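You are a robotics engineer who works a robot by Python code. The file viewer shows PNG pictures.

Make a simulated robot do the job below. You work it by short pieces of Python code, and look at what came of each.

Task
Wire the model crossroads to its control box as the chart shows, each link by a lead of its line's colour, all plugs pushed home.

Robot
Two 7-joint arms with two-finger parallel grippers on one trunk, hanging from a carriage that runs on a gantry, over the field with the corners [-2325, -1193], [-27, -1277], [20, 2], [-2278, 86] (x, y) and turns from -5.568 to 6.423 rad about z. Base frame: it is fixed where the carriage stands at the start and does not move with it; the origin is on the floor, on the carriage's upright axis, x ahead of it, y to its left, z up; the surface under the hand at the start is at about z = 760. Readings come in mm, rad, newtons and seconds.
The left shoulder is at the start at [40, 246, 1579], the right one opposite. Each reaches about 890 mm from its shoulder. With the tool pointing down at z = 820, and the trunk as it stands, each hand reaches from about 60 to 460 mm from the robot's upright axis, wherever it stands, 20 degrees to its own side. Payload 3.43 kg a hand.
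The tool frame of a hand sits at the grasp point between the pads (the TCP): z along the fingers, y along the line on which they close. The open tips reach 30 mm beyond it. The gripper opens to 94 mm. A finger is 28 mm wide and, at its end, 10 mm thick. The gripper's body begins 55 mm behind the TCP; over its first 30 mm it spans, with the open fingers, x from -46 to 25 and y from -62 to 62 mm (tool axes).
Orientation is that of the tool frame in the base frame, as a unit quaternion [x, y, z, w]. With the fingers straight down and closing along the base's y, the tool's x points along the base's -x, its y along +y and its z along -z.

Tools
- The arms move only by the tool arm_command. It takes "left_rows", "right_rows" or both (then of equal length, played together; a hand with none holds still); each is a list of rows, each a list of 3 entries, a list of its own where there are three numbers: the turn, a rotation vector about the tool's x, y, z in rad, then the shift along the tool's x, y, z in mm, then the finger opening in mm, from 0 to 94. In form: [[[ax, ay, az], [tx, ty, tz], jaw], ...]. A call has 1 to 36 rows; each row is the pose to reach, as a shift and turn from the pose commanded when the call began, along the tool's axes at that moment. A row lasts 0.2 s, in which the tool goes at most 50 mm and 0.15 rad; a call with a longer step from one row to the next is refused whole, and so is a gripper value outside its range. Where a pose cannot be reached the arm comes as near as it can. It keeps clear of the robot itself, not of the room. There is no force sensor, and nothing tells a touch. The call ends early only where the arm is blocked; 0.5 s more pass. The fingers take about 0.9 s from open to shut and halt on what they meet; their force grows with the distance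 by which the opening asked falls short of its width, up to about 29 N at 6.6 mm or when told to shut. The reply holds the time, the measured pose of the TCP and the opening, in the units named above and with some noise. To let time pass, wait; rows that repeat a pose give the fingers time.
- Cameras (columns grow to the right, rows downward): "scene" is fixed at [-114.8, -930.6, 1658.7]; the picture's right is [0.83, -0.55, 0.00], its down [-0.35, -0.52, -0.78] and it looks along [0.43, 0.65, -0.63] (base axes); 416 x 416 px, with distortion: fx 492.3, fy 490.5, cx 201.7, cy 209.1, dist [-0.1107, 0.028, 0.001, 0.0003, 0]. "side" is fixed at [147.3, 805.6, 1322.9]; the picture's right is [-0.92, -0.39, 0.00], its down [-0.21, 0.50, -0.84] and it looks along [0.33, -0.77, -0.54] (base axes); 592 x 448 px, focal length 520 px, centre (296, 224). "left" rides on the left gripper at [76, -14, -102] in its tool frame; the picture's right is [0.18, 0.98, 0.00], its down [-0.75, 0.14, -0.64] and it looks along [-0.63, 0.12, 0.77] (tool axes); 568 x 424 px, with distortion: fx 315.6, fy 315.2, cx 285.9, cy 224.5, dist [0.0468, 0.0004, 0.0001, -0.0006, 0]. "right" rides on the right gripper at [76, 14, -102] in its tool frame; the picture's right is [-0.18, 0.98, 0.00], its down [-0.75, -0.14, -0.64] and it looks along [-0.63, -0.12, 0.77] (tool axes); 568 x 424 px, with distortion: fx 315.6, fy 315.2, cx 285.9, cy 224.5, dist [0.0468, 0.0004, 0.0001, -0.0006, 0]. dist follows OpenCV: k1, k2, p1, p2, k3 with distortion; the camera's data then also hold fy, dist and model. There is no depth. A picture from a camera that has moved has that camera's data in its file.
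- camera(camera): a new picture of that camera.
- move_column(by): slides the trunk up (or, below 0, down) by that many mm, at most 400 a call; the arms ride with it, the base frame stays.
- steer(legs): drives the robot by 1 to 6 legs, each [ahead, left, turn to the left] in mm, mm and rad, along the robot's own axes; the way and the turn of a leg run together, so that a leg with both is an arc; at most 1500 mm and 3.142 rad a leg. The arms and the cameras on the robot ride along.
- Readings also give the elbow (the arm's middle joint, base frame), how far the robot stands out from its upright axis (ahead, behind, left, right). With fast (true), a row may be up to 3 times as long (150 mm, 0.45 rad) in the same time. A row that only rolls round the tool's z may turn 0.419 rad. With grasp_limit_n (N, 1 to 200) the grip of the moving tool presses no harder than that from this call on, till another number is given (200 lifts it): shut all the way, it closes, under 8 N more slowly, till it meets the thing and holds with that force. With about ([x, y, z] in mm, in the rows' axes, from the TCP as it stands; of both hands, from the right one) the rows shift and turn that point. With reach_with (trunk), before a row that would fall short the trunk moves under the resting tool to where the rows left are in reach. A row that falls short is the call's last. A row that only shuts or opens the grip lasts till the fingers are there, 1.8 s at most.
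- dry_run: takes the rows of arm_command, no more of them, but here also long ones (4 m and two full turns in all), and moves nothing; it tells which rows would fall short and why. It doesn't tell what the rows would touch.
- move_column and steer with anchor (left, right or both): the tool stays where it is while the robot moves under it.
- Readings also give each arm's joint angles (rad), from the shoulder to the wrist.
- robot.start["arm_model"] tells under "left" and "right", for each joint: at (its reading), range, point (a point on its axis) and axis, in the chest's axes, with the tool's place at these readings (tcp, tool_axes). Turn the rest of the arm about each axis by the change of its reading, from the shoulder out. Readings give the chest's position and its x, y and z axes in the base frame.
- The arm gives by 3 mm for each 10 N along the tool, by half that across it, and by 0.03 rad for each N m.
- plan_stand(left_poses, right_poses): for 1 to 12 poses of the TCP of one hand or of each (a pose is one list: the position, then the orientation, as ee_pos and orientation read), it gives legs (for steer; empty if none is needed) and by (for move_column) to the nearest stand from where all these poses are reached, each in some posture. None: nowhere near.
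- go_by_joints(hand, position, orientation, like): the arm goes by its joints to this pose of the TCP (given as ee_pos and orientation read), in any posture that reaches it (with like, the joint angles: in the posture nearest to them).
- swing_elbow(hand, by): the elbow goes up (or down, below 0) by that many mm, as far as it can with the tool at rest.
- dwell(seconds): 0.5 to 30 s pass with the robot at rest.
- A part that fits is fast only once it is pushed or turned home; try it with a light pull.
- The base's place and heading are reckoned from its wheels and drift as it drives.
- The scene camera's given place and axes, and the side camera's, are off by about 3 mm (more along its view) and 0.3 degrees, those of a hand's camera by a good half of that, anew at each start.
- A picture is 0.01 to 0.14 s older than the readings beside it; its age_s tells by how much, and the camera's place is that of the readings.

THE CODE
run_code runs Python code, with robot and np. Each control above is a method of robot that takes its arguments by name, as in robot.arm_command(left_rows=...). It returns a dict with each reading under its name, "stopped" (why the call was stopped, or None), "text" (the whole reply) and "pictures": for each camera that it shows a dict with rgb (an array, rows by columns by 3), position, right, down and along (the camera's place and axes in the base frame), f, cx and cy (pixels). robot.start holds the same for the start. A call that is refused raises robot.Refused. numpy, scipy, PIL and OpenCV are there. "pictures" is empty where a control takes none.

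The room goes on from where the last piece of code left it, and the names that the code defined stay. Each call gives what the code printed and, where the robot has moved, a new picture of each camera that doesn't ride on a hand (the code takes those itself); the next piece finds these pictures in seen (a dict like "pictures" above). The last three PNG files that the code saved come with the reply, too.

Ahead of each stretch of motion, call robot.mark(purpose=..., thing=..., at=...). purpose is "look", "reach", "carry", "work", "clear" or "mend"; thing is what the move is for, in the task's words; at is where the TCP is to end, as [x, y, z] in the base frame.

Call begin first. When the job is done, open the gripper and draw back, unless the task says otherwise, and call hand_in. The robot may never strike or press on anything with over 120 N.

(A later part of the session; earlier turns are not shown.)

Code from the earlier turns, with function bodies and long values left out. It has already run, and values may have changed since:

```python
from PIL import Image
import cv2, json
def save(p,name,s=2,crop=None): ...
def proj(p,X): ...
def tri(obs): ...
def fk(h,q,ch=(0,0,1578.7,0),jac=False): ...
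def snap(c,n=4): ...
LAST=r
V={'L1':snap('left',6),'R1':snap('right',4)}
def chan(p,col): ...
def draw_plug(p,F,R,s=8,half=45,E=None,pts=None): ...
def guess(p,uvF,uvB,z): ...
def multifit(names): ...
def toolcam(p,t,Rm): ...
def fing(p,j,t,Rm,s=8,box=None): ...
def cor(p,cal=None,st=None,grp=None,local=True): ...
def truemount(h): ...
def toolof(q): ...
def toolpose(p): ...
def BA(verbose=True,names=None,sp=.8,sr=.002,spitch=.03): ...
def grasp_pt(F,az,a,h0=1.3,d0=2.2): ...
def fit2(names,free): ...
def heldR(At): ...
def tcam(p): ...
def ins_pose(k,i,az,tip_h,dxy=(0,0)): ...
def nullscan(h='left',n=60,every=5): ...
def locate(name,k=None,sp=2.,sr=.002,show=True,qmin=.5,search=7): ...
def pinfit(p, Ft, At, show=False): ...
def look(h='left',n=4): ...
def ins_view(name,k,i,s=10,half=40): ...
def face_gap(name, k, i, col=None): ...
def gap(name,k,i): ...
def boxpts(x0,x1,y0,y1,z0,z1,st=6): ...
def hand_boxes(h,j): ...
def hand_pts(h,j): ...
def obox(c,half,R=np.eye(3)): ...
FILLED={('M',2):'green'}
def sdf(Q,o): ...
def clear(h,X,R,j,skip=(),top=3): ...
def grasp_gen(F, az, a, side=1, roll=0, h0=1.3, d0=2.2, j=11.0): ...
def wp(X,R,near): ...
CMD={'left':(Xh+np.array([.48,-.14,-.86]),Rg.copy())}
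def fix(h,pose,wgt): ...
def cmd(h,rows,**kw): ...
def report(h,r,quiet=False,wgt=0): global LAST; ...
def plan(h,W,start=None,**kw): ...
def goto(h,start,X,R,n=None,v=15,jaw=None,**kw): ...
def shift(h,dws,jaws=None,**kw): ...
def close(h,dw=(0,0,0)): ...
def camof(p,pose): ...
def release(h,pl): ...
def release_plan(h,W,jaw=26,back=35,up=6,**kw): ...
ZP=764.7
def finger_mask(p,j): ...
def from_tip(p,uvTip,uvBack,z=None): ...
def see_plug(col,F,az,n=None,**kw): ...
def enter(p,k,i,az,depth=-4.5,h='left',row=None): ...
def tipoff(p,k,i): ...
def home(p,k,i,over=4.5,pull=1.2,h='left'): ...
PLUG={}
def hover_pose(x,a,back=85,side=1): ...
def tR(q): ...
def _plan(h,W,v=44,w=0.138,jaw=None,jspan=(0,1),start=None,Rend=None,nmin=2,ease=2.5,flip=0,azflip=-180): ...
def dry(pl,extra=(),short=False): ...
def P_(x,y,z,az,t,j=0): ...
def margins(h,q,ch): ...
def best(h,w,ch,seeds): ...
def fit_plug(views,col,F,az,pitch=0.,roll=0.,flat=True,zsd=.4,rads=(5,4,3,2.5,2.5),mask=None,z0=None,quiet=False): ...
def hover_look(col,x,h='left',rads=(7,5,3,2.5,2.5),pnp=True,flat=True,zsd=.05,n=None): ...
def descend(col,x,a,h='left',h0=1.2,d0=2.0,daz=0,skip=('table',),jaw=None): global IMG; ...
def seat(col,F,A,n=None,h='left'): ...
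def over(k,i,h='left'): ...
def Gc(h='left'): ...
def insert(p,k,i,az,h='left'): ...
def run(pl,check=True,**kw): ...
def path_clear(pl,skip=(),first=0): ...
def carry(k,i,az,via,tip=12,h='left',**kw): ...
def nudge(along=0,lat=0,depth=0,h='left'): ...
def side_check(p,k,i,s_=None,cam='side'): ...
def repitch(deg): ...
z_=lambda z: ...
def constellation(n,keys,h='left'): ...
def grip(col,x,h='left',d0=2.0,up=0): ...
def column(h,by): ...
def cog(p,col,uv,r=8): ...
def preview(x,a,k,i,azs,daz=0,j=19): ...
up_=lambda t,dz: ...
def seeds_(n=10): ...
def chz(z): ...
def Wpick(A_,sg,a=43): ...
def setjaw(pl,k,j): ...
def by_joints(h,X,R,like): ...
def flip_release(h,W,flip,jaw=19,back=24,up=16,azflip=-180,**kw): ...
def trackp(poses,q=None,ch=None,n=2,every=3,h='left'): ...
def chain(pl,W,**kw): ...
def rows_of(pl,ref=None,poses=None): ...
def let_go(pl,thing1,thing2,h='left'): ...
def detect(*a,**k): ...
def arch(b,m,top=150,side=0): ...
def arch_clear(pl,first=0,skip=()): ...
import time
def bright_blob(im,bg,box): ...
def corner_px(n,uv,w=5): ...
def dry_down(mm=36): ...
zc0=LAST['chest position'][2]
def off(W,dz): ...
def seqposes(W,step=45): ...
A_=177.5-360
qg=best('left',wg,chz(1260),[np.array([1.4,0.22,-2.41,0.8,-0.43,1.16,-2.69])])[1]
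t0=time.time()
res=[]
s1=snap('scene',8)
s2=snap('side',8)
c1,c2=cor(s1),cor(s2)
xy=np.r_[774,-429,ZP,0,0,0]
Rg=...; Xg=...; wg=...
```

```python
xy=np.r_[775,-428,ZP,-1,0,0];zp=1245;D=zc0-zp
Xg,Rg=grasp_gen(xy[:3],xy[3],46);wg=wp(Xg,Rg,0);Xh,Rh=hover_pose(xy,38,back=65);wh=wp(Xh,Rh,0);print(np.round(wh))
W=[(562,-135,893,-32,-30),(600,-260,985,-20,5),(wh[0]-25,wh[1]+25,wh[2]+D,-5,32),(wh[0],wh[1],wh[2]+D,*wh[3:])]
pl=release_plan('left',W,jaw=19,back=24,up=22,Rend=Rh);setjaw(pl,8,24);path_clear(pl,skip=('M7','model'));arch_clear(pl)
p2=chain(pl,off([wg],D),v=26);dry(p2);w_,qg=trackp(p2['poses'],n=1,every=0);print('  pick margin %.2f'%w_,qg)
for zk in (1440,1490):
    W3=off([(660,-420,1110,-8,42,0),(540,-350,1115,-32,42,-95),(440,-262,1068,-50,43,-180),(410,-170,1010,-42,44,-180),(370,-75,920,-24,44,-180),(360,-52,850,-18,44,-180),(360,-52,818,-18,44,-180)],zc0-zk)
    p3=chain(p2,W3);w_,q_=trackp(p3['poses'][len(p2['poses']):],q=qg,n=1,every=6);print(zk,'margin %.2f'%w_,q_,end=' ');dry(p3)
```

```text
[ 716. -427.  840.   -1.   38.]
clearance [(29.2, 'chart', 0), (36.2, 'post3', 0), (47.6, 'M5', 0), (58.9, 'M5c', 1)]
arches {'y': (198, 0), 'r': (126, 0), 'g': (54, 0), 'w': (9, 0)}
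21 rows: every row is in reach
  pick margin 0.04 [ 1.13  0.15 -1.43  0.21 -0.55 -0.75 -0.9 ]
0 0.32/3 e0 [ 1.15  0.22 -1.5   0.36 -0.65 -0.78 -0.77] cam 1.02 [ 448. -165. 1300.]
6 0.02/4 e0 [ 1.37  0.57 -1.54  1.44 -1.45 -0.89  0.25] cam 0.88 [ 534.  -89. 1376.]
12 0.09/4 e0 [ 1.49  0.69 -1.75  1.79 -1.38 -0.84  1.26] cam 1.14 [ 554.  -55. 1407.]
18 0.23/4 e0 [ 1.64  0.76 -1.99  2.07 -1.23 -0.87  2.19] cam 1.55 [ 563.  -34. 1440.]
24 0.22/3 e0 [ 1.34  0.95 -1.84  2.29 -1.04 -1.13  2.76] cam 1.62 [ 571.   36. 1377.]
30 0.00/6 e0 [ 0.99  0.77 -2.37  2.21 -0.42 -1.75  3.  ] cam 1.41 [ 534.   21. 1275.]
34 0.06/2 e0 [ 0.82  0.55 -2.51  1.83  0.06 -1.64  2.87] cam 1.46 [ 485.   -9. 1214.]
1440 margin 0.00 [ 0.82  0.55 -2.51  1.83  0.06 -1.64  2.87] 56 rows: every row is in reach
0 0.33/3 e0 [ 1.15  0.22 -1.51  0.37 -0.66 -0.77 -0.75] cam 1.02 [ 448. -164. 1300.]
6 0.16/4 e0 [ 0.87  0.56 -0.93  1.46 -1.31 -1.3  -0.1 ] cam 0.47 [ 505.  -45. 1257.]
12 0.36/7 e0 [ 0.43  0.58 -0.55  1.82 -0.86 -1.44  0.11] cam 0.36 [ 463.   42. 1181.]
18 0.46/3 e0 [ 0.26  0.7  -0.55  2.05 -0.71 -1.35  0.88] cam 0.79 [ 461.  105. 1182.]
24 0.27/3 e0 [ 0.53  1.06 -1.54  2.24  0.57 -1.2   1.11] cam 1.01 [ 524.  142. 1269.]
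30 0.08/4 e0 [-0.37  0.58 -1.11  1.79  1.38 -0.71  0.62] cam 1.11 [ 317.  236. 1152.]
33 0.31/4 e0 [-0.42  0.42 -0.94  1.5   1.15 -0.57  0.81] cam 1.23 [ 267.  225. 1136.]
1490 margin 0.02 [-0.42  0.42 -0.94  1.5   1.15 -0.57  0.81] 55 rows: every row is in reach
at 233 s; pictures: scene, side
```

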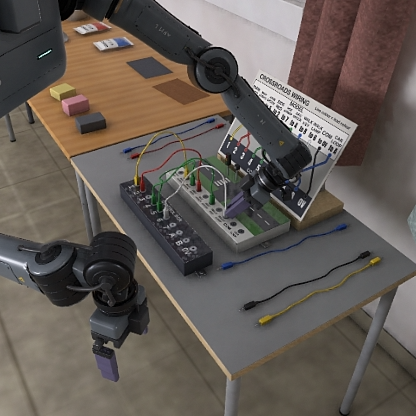

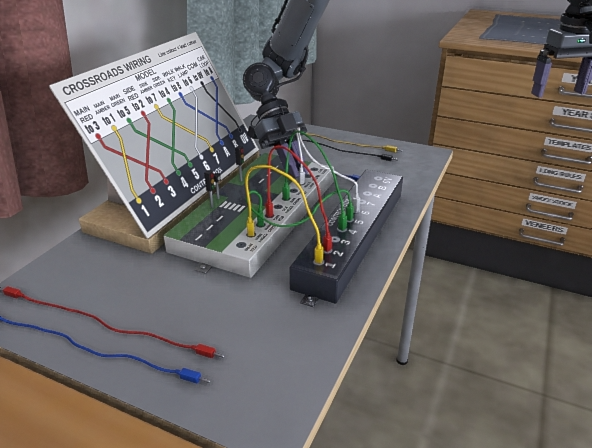

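```python
D=200
W=[(562,-135,893,-32,-30),(600,-260,990,-20,5),(wh[0]-25,wh[1]+25,wh[2]+D,-5,32),(wh[0],wh[1],wh[2]+D,*wh[3:])]
pl=release_plan('left',W,jaw=19,back=24,up=22,Rend=Rh);setjaw(pl,8,24);path_clear(pl,skip=('M7','model'))
robot_ok=dry(chain(pl,off([wg],D),v=26))
if robot_ok:
    r=let_go(pl,'white plug in WALK LAMP','yellow lead, first plug');print(r['left_elbow'])
    n=look();save(V[n]['rgb'],'c.png',2)
    if r['left_elbow'][2]-D>1035:
        column('left',-D);n,xy=hover_look('yellow',xy);constellation(n,['Ryellowf','Rblackf'])
```

```text
clearance [(29.2, 'chart', 0), (36.2, 'post3', 0), (47.6, 'M5', 0), (58.9, 'M5c', 1)]
21 rows: every row is in reach
15 rows: every row is in reach
t=236.7 G [ 716. -427. 1038.] az -1.1 tilt 37.9 jaw 24.2 q [ 1.43  0.31 -1.92  0.71 -1.1  -0.46 -0.17] chest 1434.9 read-cmd [ 0.6 -0.5 -1.7] [ 0.   0.1 -0.1]
[484.8, -159.1, 1373.6]
chest moved -198.0
t=239.7 G [ 716. -428.  839.] az -1.2 tilt 37.9 jaw 24.2 q [ 1.43  0.3  -1.95  0.71 -1.09 -0.43 -0.15] chest 1236.9 read-cmd [ 0.3 -0.7 -0.9] [-0.1  0.1 -0.2]
yellow F [ 775.37 -428.37  764.7 ] az/pitch/roll [-2.1  0.   0. ] bias 0.79 rms 0.17 [55]
Ryellowf [ 775.36 -428.36  764.71   -2.08] [1.01 0.92] 55
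Rblackf [ 772.2  -396.29  764.71   -5.3 ] [1.81 0.75] 55
scale 1.0078  camera height should change by 1.7
at 240 s; pictures: scene, side, c.png, a.png
```

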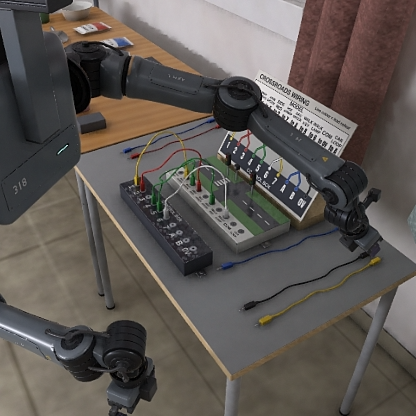

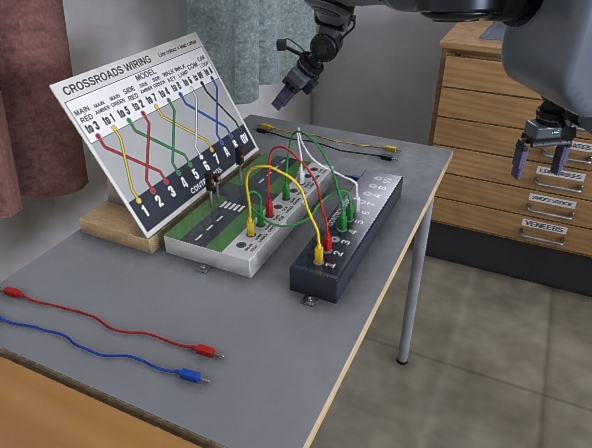

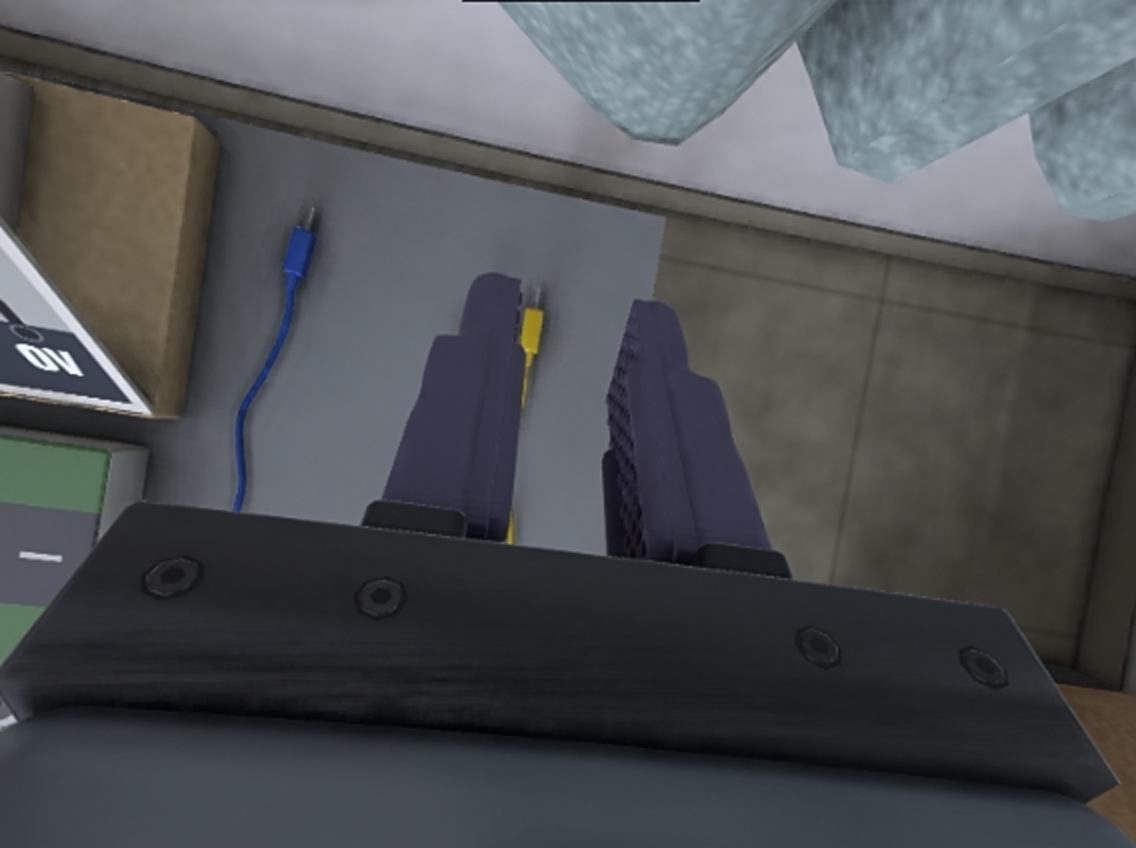

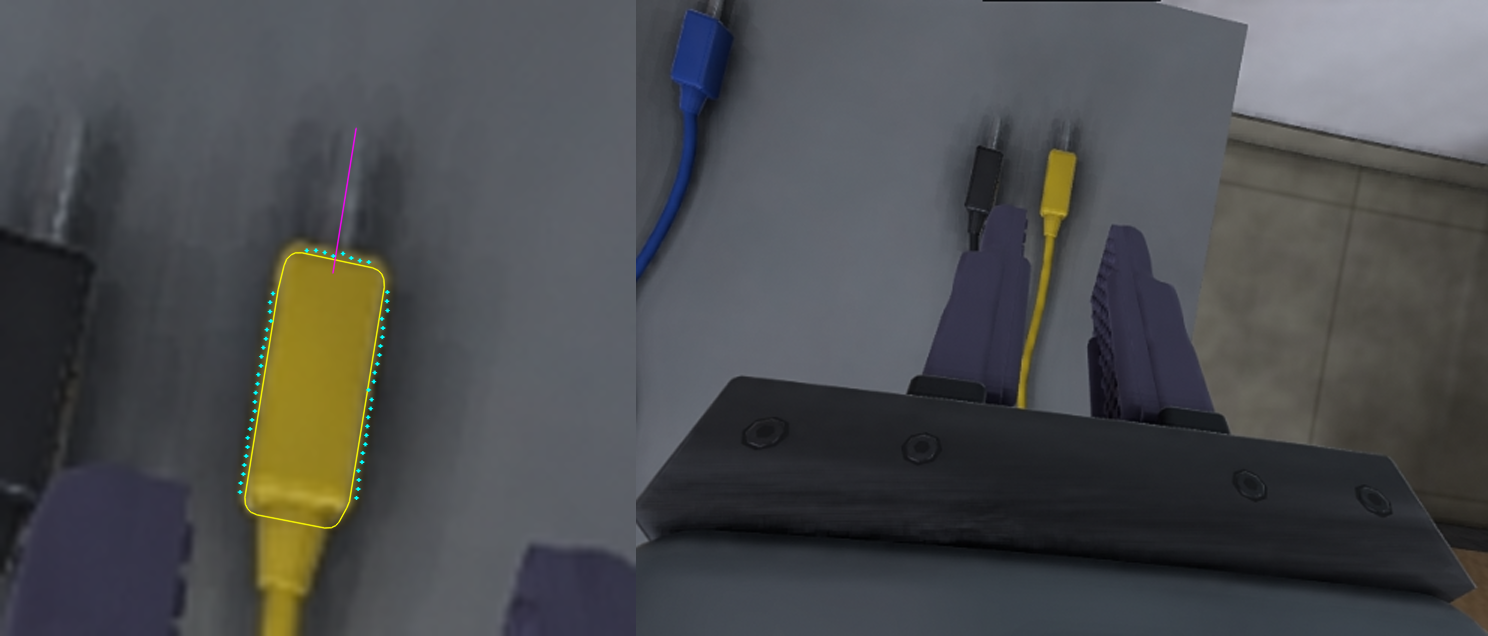

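```python
constellation(n,['Ryellowf','Rblackf','Rbluef'])
xy=descend('yellow',xy,46)
```

```text
Ryellowf [ 775.36 -428.36  764.71   -2.08] [1.01 0.92] 55
Rblackf [ 772.2  -396.29  764.71   -5.3 ] [1.81 0.75] 55
Rbluef [ 801.75 -283.1   764.71   -8.83] [0.97 0.46] 81
scale 1.0036  camera height should change by 0.8
clearance [(146.8, 'chart', 5), (150.1, 'stand', 5), (164.1, 'model', 5)]
6 rows: every row is in reach
t=241.4 G [ 757. -427.  777.] az -2.0 tilt 45.9 jaw 24.2 q [ 1.2   0.09 -1.82  0.14 -0.76 -0.5  -0.56] chest 1234.1 read-cmd [ 1.1  0.6 -0.3] [0.3 0.1 0.1]
yellow F [ 775.84 -429.55  764.7 ] az/pitch/roll [-2.  0. -0.] bias -0.16 rms 0.22 [73]
in tool F [ 4.45  1.22 42.64] A [ 0.69 -0.    0.72]
at 241 s; pictures: scene, side, a.png
```

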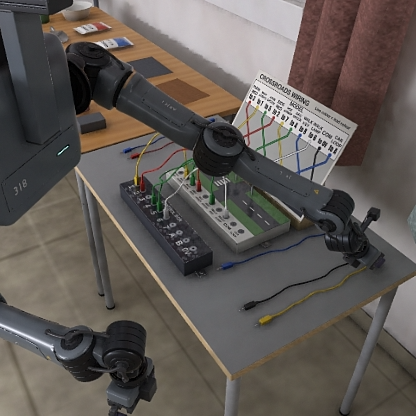

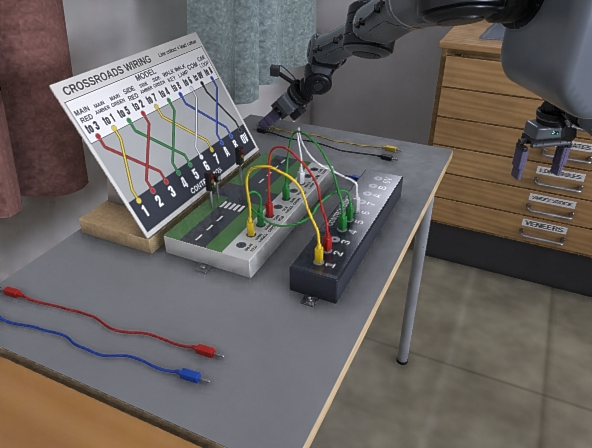

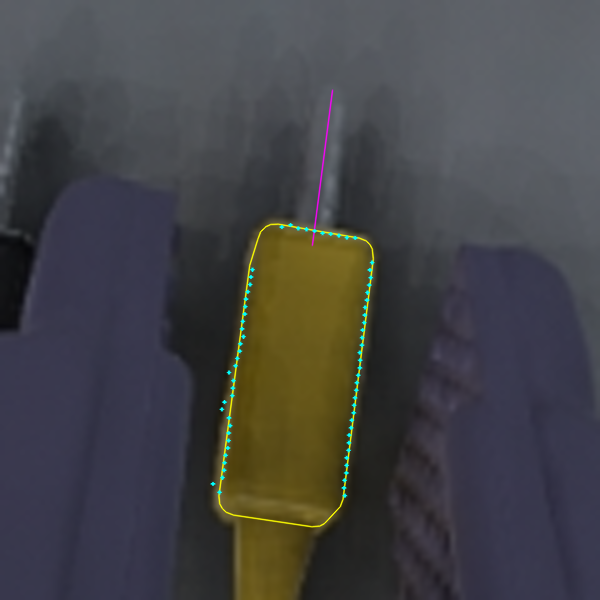

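```python
n=grip('yellow',xy,up=0)
zc0=LAST['chest position'][2]
for az in (150,156,162,168):print(az,clear('left',*ins_pose('B',6,az,-16)[:2],19,skip=('box',)))
for zk in (1480,1520,1550):
    W3=off([(670,-420,1112,-8,42,-8),(545,-350,1115,-32,42,-95),(440,-262,1075,-52,43,-180)],zc0-zk)
    pl=plan('left',W3,v=34,ease=4);print(zk,end=' ');dry(pl)
    p3=chain(pl,off([(410,-170,1010,138,-44),(370,-75,920,156,-44),(360,-52,850,162,-44),(360,-52,818,162,-44)],zc0-zk));dry(p3)
```

```text
t=242.2 G [ 758. -427.  776.] az -2.0 tilt 45.8 jaw 10.9 q [ 1.19  0.1  -1.76  0.14 -0.73 -0.53 -0.61] chest 1234.1 read-cmd [ 0.7  1.3 -0.9] [0.3 0.2 0.1]
seat [ 0.03 -0.07 -0.  ] {'F': array([ 4.15, -0.07, 42.33]), 'A': array([ 0.69, -0.  ,  0.72]), 'col': 'yellow'} tip corner behind face 2.0
150 [(3.0, 'B5c'), (4.9, 'B5'), (30.7, 'B4')]
156 [(5.4, 'B5c'), (6.8, 'B5'), (34.1, 'B4')]
162 [(6.9, 'B5c'), (8.4, 'B5'), (37.1, 'B4')]
168 [(9.2, 'B5c'), (9.7, 'B5'), (39.8, 'B4')]
1480 26 rows: every row is in reach
37 rows: every row is in reach
1520 26 rows: every row is in reach
37 rows: every row is in reach
1550 25 rows: every row is in reach
36 rows: every row is in reach
at 242 s; pictures: scene, side, a.png
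```

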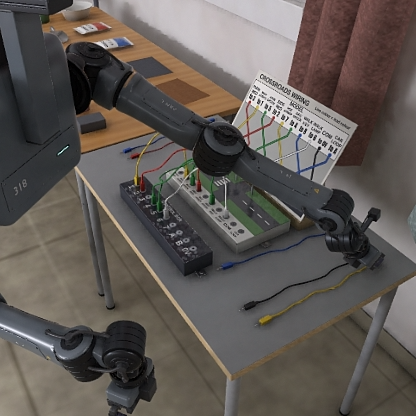

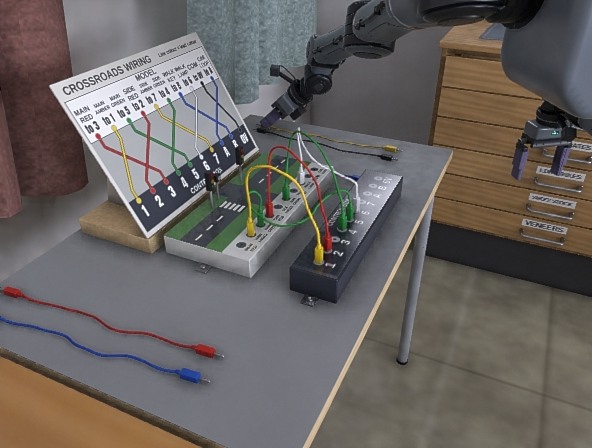

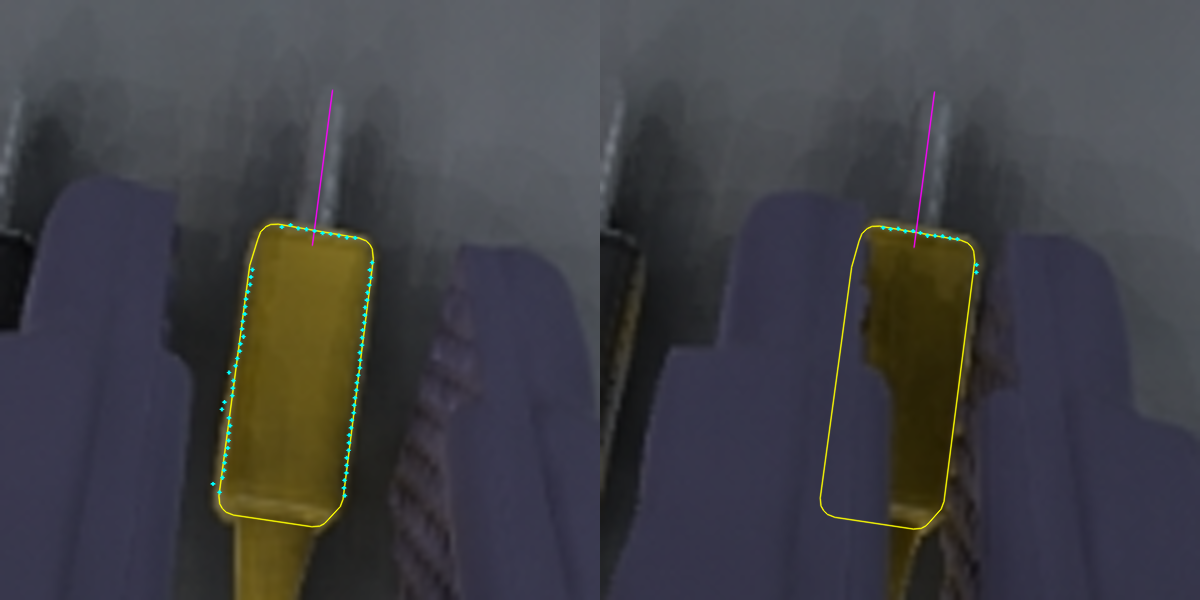

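```python
Xi,Ri,wi=ins_pose('B',6,164,12)
robot.mark(purpose='carry',thing='yellow lead to control box socket 7',at=[float(a) for a in Xi])
column('left',290)
W3=[(690,-422,1128,-6,43,-6),(555,-355,1128,-32,42,-95),(440,-265,1082,-50,43,-180)]
pl=plan('left',W3,v=34,ease=5.2);path_clear(pl)
if dry(pl) and dry(chain(pl,[(410,-170,1010,138,-44),(370,-75,920,156,-44),(360,-52,850,164,-44),(360,-52,818,164,-44)])):run(pl,check=False)
ims=[]
for i in range(4):
    s1=snap('scene',1);s2=snap('side',1);ims.append(np.vstack([s1['rgb'][220:320,220:320],s2['rgb'][90:190,290:390]]));time.sleep(.1)
save(np.hstack(ims),'a.png',4)
```

```text
chest moved 289.1
t=246.3 G [ 757. -428. 1065.] az -2.0 tilt 45.9 jaw 10.9 q [ 1.19  0.09 -1.75  0.13 -0.72 -0.53 -0.63] chest 1523.2 read-cmd [ 0.1  0.4 -2. ] [0.4 0.1 0.1]
clearance [(193.8, 'chart', 0), (266.0, 'box', 26), (272.8, 'model', 26), (281.6, 'M7c', 26)]
27 rows: every row is in reach
38 rows: every row is in reach
t=252.1 G [ 440. -264. 1080.] az 130.1 tilt -43.1 jaw 10.9 q [ 0.96  1.04 -1.9   2.19  0.17 -1.2   1.66] chest 1523.8 read-cmd [-0.5  0.6 -1.7] [-0.1 -0.1  0.1]
at 253 s; pictures: scene, side, a.png
```

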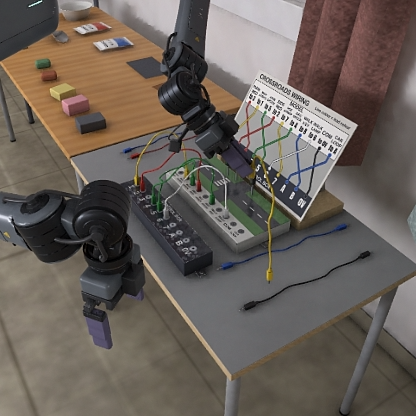

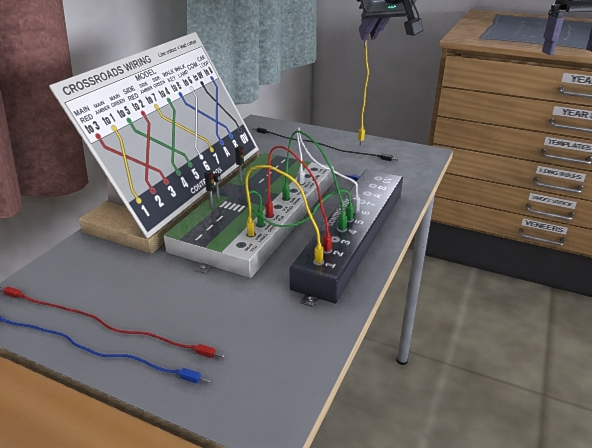

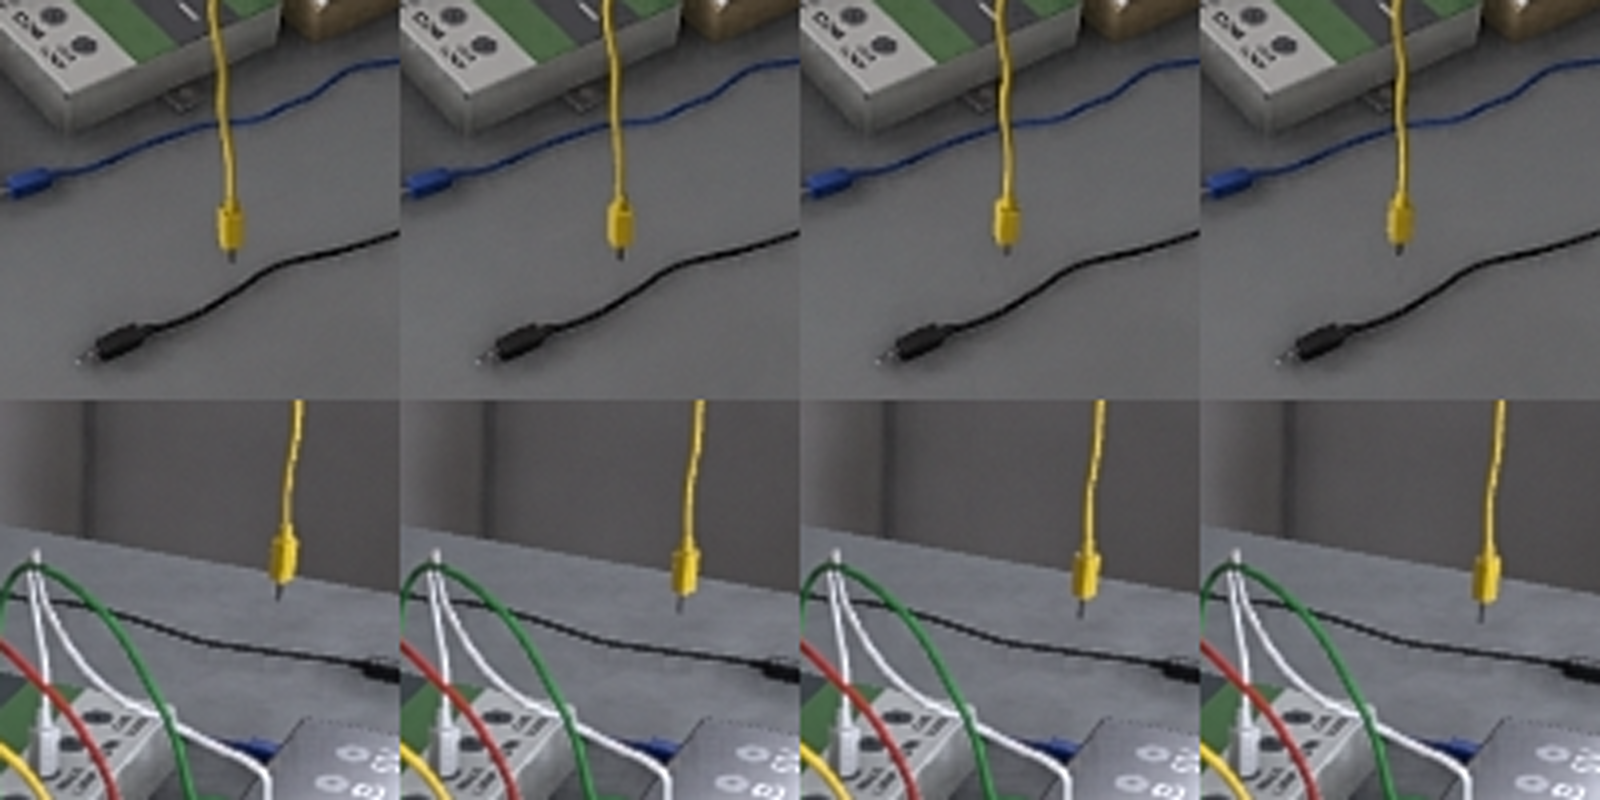

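```python
def blob(p,col,box):
    x0,y0,x1,y1=box;d=chan(p,col)[y0:y1,x0:x1].astype(np.float32);d=cv2.blur(d,(5,7));j,i=np.unravel_index(d.argmax(),d.shape)
    a,b=max(j-4,0),max(i-4,0);w=np.clip(d[a:j+5,b:i+5]-(d.max()*.6+np.median(d)*.4),0,None);yy,xx=np.mgrid[a:a+w.shape[0],b:b+w.shape[1]]
    return np.array([x0+(w*xx).sum()/w.sum(),y0+(w*yy).sum()/w.sum()])
def hang(col,X,n=8,r=22):
    out=[]
    for i in range(n):
        cs=[cor(snap(c,1)) for c in('scene','side')];obs=[]
        for c in cs:
            u=proj(c,np.array(X,float))[0];obs.append((c,blob(c,col,(int(u[0]-r),int(u[1]-r),int(u[0]+r),int(u[1]+r)))))
        P,e=tri(obs);out.append(P);print(P.round(),np.abs(e).max())
    return np.array(out)
P=hang('yellow',(490,-335,815));print(P.mean(0)-Gc())
```

```text
[ 456. -333.  816.] 0.1
[ 456. -333.  816.] 0.1
[ 456. -333.  816.] 0.1
[ 456. -333.  816.] 0.1
[ 456. -333.  816.] 0.1
[ 456. -333.  816.] 0.1
[ 456. -333.  816.] 0.1
[ 456. -333.  816.] 0.1
[  16.35  -67.69 -265.83]
at 255 s; pictures: none, as the robot has not moved
```

```python
c1,c2=cor(s1),cor(s2)
for a,b in (((277.3,276.3),(360.7,129.3)),((274.7,276),(361,132.3)),((271.3,275),(361.3,133.5)),((269.7,274.5),(361.4,134.3))):print(tri([(c1,np.array(a)),(c2,np.array(b))]))
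```

```text
(array([ 469.08, -367.57,  825.22]), [array([-0.3,  0.3]), array([-0.3, -0.2])])
(array([ 466.63, -360.83,  820.92]), [array([-0.5,  0.5]), array([-0.5, -0.5])])
(array([ 463.09, -353.5 ,  820.7 ]), [array([-0.3,  0.3]), array([-0.3, -0.3])])
(array([ 461.54, -349.75,  820.2 ]), [array([-0.3,  0.3]), array([-0.3, -0.2])])
at 255 s; pictures: none, as the robot has not moved
```

```python
n,p=carry('B',6,165,[(453,-240,1066,131,-43),(426,-180,1024,139,-44),(386,-108,950,153,-44),(363,-60,885,163,-44)],v=30)
s1=snap('scene',4);s2=snap('side',4);save(np.hstack([cv2.resize(s2['rgb'][100:260,260:420],None,fx=5,fy=5,interpolation=cv2.INTER_CUBIC),cv2.resize(s1['rgb'][170:330,150:310],None,fx=5,fy=5,interpolation=cv2.INTER_CUBIC)]),'b.png',1);save(V[n]['rgb'],'c.png',2)
```

```text
at home [(7.9, 'B5c'), (9.1, 'B5'), (38.5, 'B4')]
clearance [(13.6, 'B5', 13), (16.8, 'B5c', 13), (30.7, 'box', 13), (183.9, 'M7c', 5)]
14 rows: every row is in reach
t=258.9 G [360. -53. 855.] az 164.8 tilt -44.3 jaw 10.9 q [-0.35  0.44 -1.06  1.48  1.26 -0.67  0.85] chest 1524.2 read-cmd [ 0.3 -0.7 -1.1] [ 0.1 -0.3 -0.2]
L93 B6 B7 B8 B9  corr [-0.32  1.19 -0.27] [-0.09  0.   -0.03] rms 0.06
pnp-cmd [-0.02  0.5  -1.32]
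tip - socket [ 0.22  0.36 10.74] lean deg [ 0.28 -0.01]
at 259 s; pictures: scene, side, a.png, b.png, c.png
```

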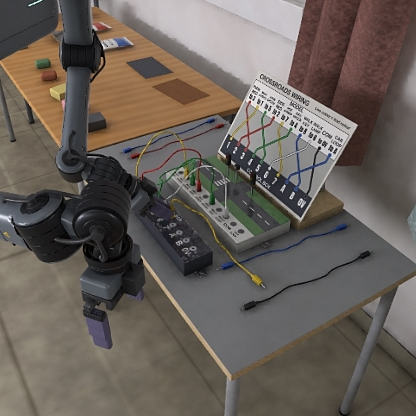

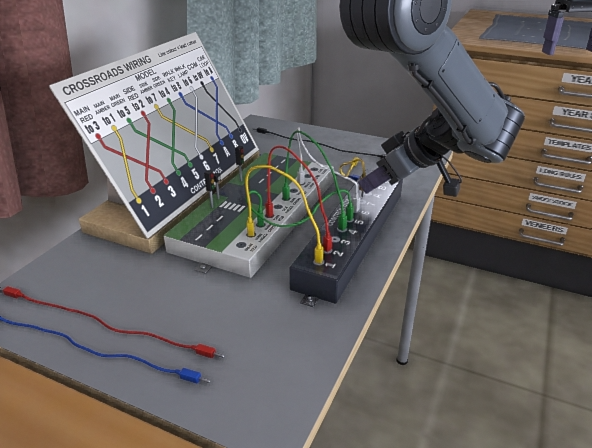

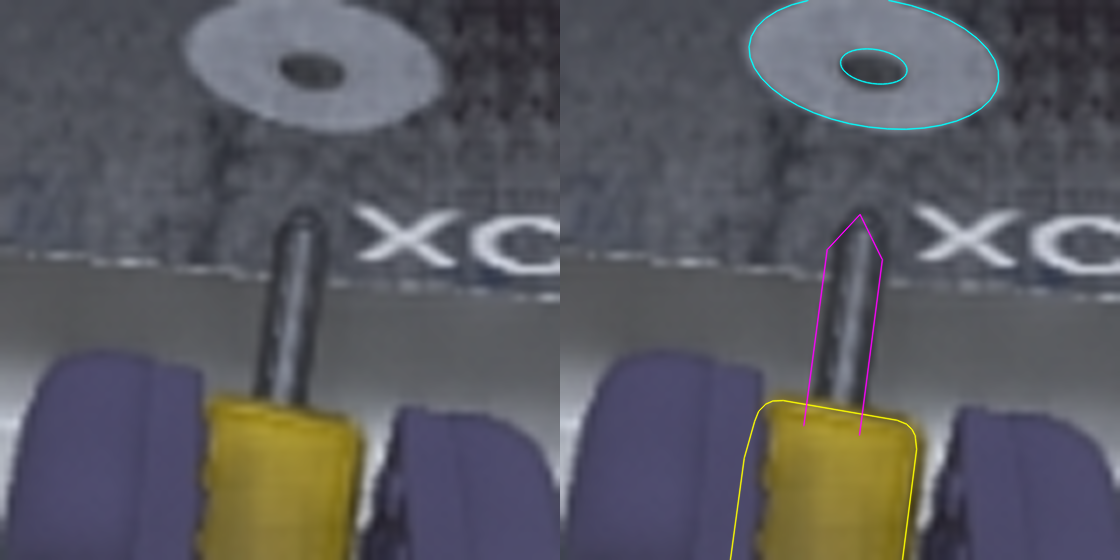

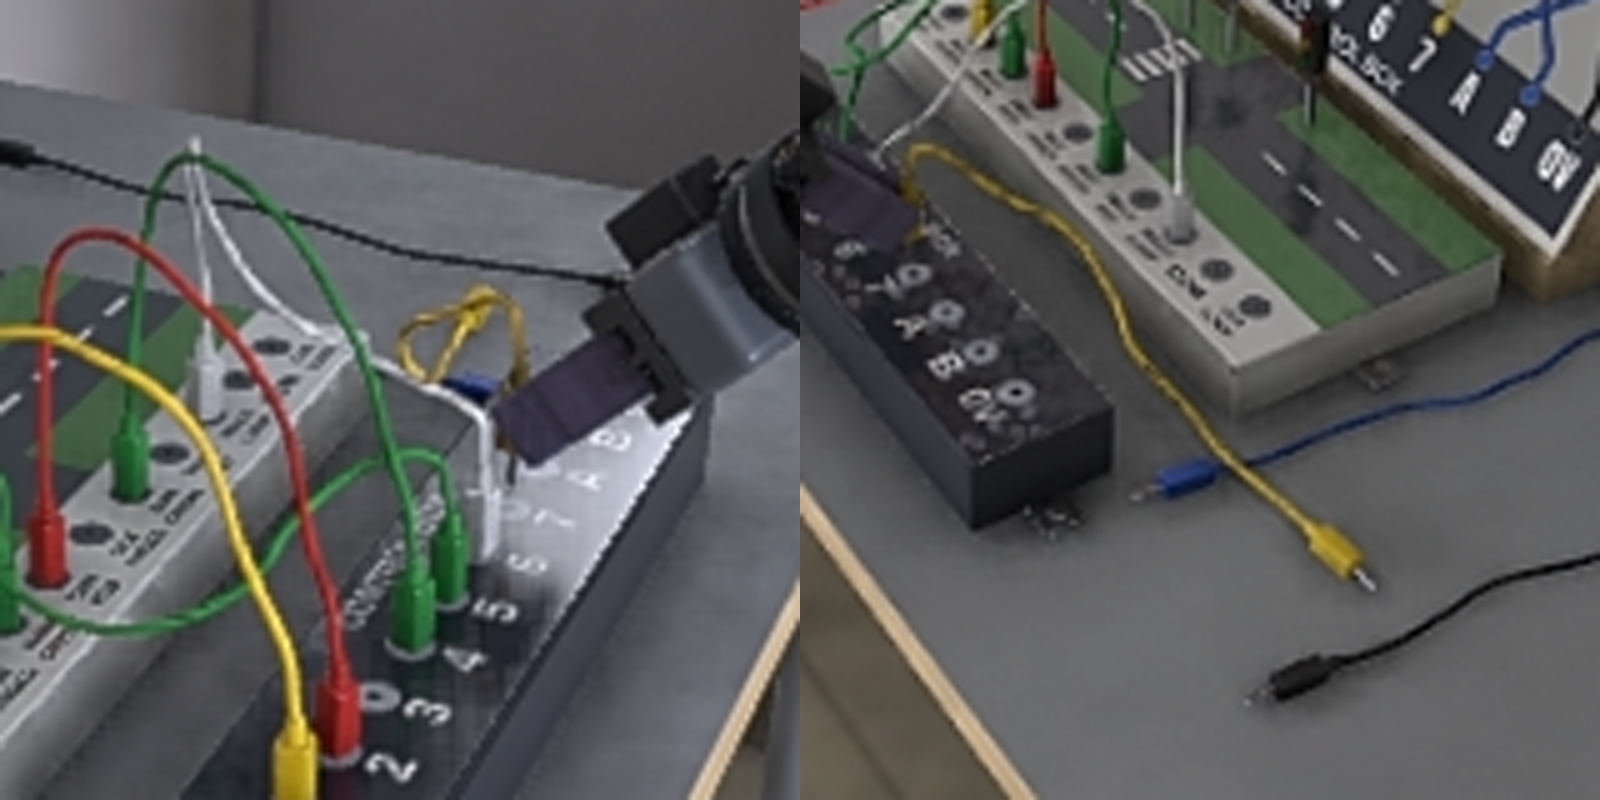

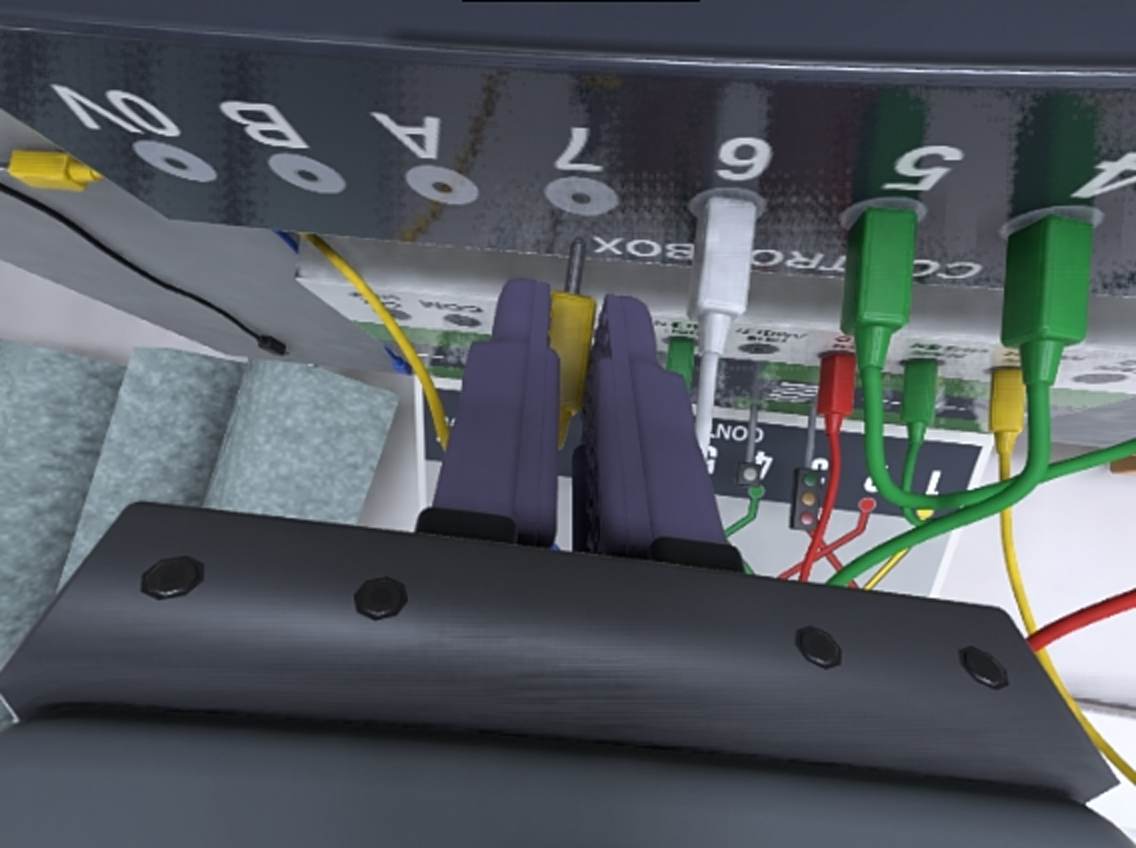

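```python
nudge(.35,.15)
if dry_down():n,p=insert(p,'B',6,165)
s1=snap('scene',8);s2=snap('side',8);c1,c2=cor(s1),cor(s2)
save(s1['rgb'],'b.png',10,(225,255,285,305))
```

```text
8 rows: every row is in reach
t=260.1 G [362. -54. 840.] az 164.8 tilt -43.8 jaw 10.9 q [-0.35  0.43 -1.04  1.43  1.2  -0.65  0.91] chest 1524.2 read-cmd [ 2.3 -1.2 -0. ] [-0.2  0.2 -0.3]
L94 B6 B7 B8 B9  corr [-1.03  1.26  0.7 ] [-0.06  0.   -0.05] rms 0.05
tip - socket [ 0.94 -0.4  -3.41] lean deg [-0.28 -0.22]
t=261.4 G [361. -53. 828.] az 164.8 tilt -44.0 jaw 10.9 q [-0.34  0.41 -1.04  1.37  1.17 -0.63  0.95] chest 1524.3 read-cmd [-0.   0.3  3.5] [-0.5 -0.  -0.3]
L95 B7 B8 B9  corr [0.19 0.37 0.13] [ 0.04 -0.   -0.06] rms 0.11
tip - socket [  0.98  -0.44 -16.48] lean deg [-0.1  -0.45]
profile -1.5:65,58,35 -1.2:73,67,50 -0.9:73,68,55 -0.6:68,65,54 -0.3:66,63,51 0.0:72,67,50 0.3:83,77,49 0.6:92,83,42 0.9:104,93,37 1.2:116,102,35 1.5:117,102,29 1.8:120,105,29
t=262.1 G [362. -53. 828.] az 164.7 tilt -43.3 jaw 10.9 q [-0.34  0.41 -1.03  1.39  1.16 -0.64  0.95] chest 1524.0 read-cmd [ 1.3 -0.1 -1.4] [-0.2  0.7 -0.4]
L96 B7 B8 B9  corr [-0.83  0.74  0.98] [ 0.05 -0.   -0.07] rms 0.08
tip - socket [  0.66  -0.22 -15.47] lean deg [-0.78 -0.16]
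profile -1.5:63,59,43 -1.2:66,63,53 -0.9:65,63,57 -0.6:61,61,58 -0.3:59,59,59 0.0:58,58,60 0.3:57,58,59 0.6:57,57,55 0.9:61,60,52 1.2:75,71,52 1.5:90,82,48 1.8:103,92,41
rose under the pull 1.01
at 262 s; pictures: scene, side, a.png, b.png
```

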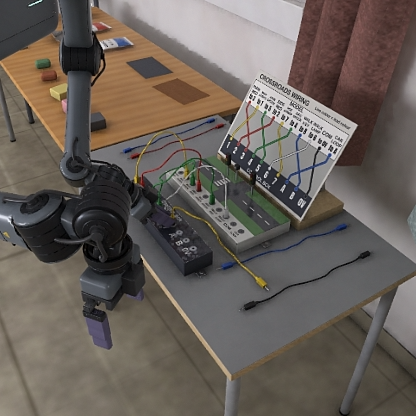

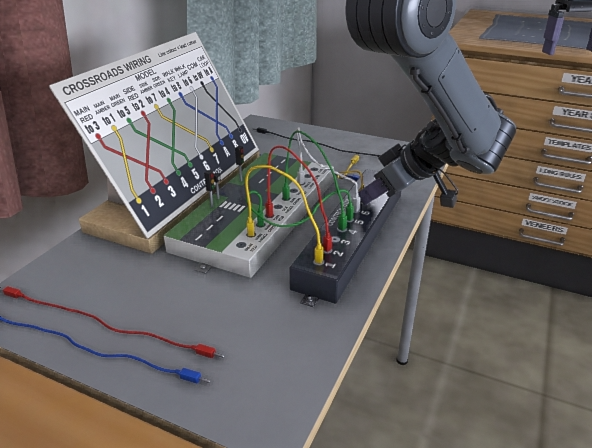

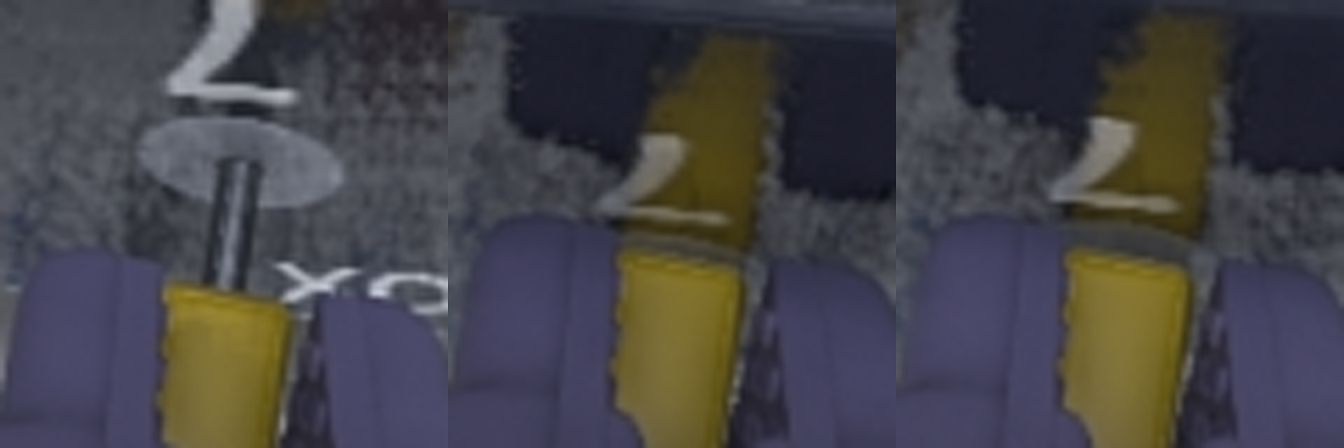

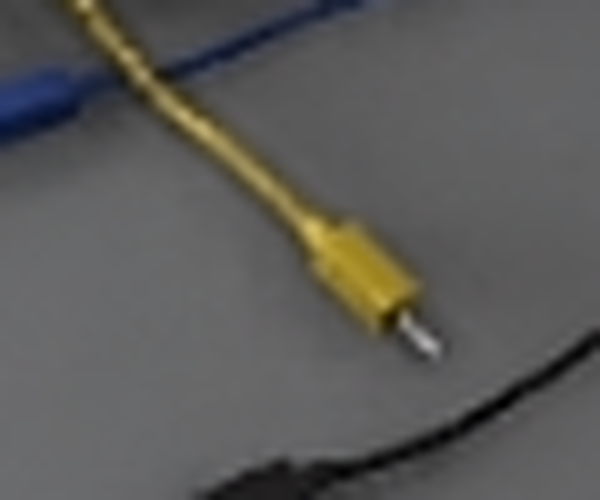

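```python
FILLED.pop(('B',6))
robot.mark(purpose='mend',thing='yellow plug in control box socket 7',at=[float(a) for a in CMD['left'][0]+[0,0,22]])
r=shift('left',[(0,0,3),(0,0,10),(0,0,18),(0,0,22)])
n,p=over('B',6)
```

```text
t=263.3 G [361. -52. 852.] az 164.9 tilt -43.7 jaw 10.9 q [-0.36  0.45 -1.03  1.49  1.23 -0.66  0.86] chest 1524.3 read-cmd [0.7 1.1 0.4] [-0.1  0.3 -0.2]
L97 B6 B7 B8 B9  corr [ 0.19 -0.1   1.32] [-0.01 -0.   -0.03] rms 0.02
pnp-cmd [0.9  0.99 1.72]
tip - socket [1.47 0.21 8.81] lean deg [-0.37 -0.12]
at 263 s; pictures: scene, side, a.png
```

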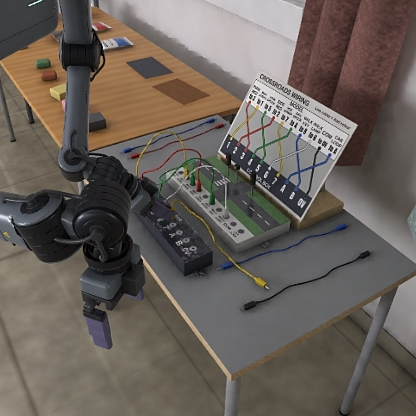

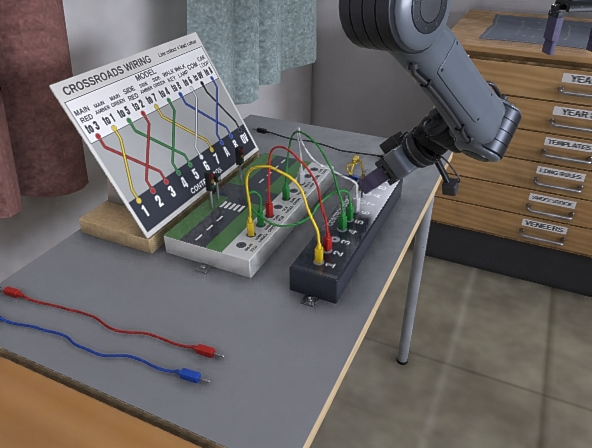

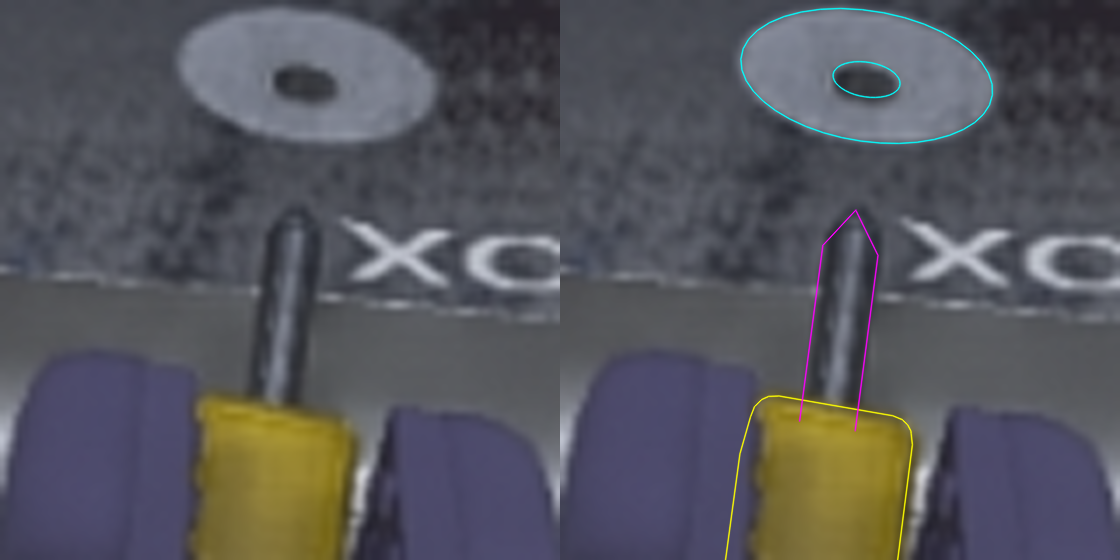

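```python
nudge(0,0,-.6)
n,p=enter(p,'B',6,165);e=tipoff(p,'B',6);a0=np.array(Image.open('a.png'))[:,:560]
if e[2]<-2.5 and np.linalg.norm(e[:2])<2.2:
    n,p=home(p,'B',6,over=5.2,pull=.9);save(np.hstack([a0,np.array(Image.open('a.png'))]),'a.png',.8)
```

```text
t=264.3 G [363. -53. 839.] az 165.3 tilt -43.9 jaw 10.9 q [-0.35  0.41 -1.03  1.42  1.2  -0.65  0.9 ] chest 1524.3 read-cmd [ 2.9 -0.5  0.2] [0.2 0.2 0.2]
L98 B6 B7 B8 B9  corr [-2.    0.38  0.39] [-0.01  0.01 -0.12] rms 0.08
tip - socket [ 0.46 -0.29 -4.61] lean deg [-0.1   0.21]
t=265.6 G [362. -52. 827.] az 165.3 tilt -44.6 jaw 10.9 q [-0.34  0.38 -1.02  1.35  1.18 -0.61  0.94] chest 1524.6 read-cmd [1.5 1.1 5. ] [-0.3 -0.4  0.2]
L99 B7 B8 B9  corr [-1.72 -0.59  0.52] [-0.02  0.   -0.06] rms 0.14
tip - socket [  0.4   -0.22 -16.23] lean deg [ 0.51 -0.28]
profile -1.5:65,59,32 -1.2:73,67,47 -0.9:73,68,52 -0.6:69,64,50 -0.3:67,63,47 0.0:74,68,46 0.3:86,78,45 0.6:97,87,40 0.9:112,99,39 1.2:119,104,35 1.5:119,103,29 1.8:123,107,32
t=266.3 G [361. -54. 828.] az 165.2 tilt -43.8 jaw 10.9 q [-0.34  0.39 -1.02  1.37  1.17 -0.63  0.93] chest 1523.8 read-cmd [ 0.8 -0.6 -0.6] [0.1 0.2 0.2]
L100 B7 B8 B9  corr [-0.46  0.87  0.51] [-0.08  0.   -0.01] rms 0.07
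tip - socket [  0.37  -0.18 -16.2 ] lean deg [-0.11  0.12]
profile -1.5:67,60,38 -1.2:75,70,52 -0.9:75,71,57 -0.6:70,67,56 -0.3:68,64,53 0.0:72,68,51 0.3:84,78,52 0.6:94,85,45 0.9:106,94,39 1.2:119,105,38 1.5:121,106,32 1.8:122,106,30
rose under the pull 0.03
at 266 s; pictures: scene, side, a.png
```

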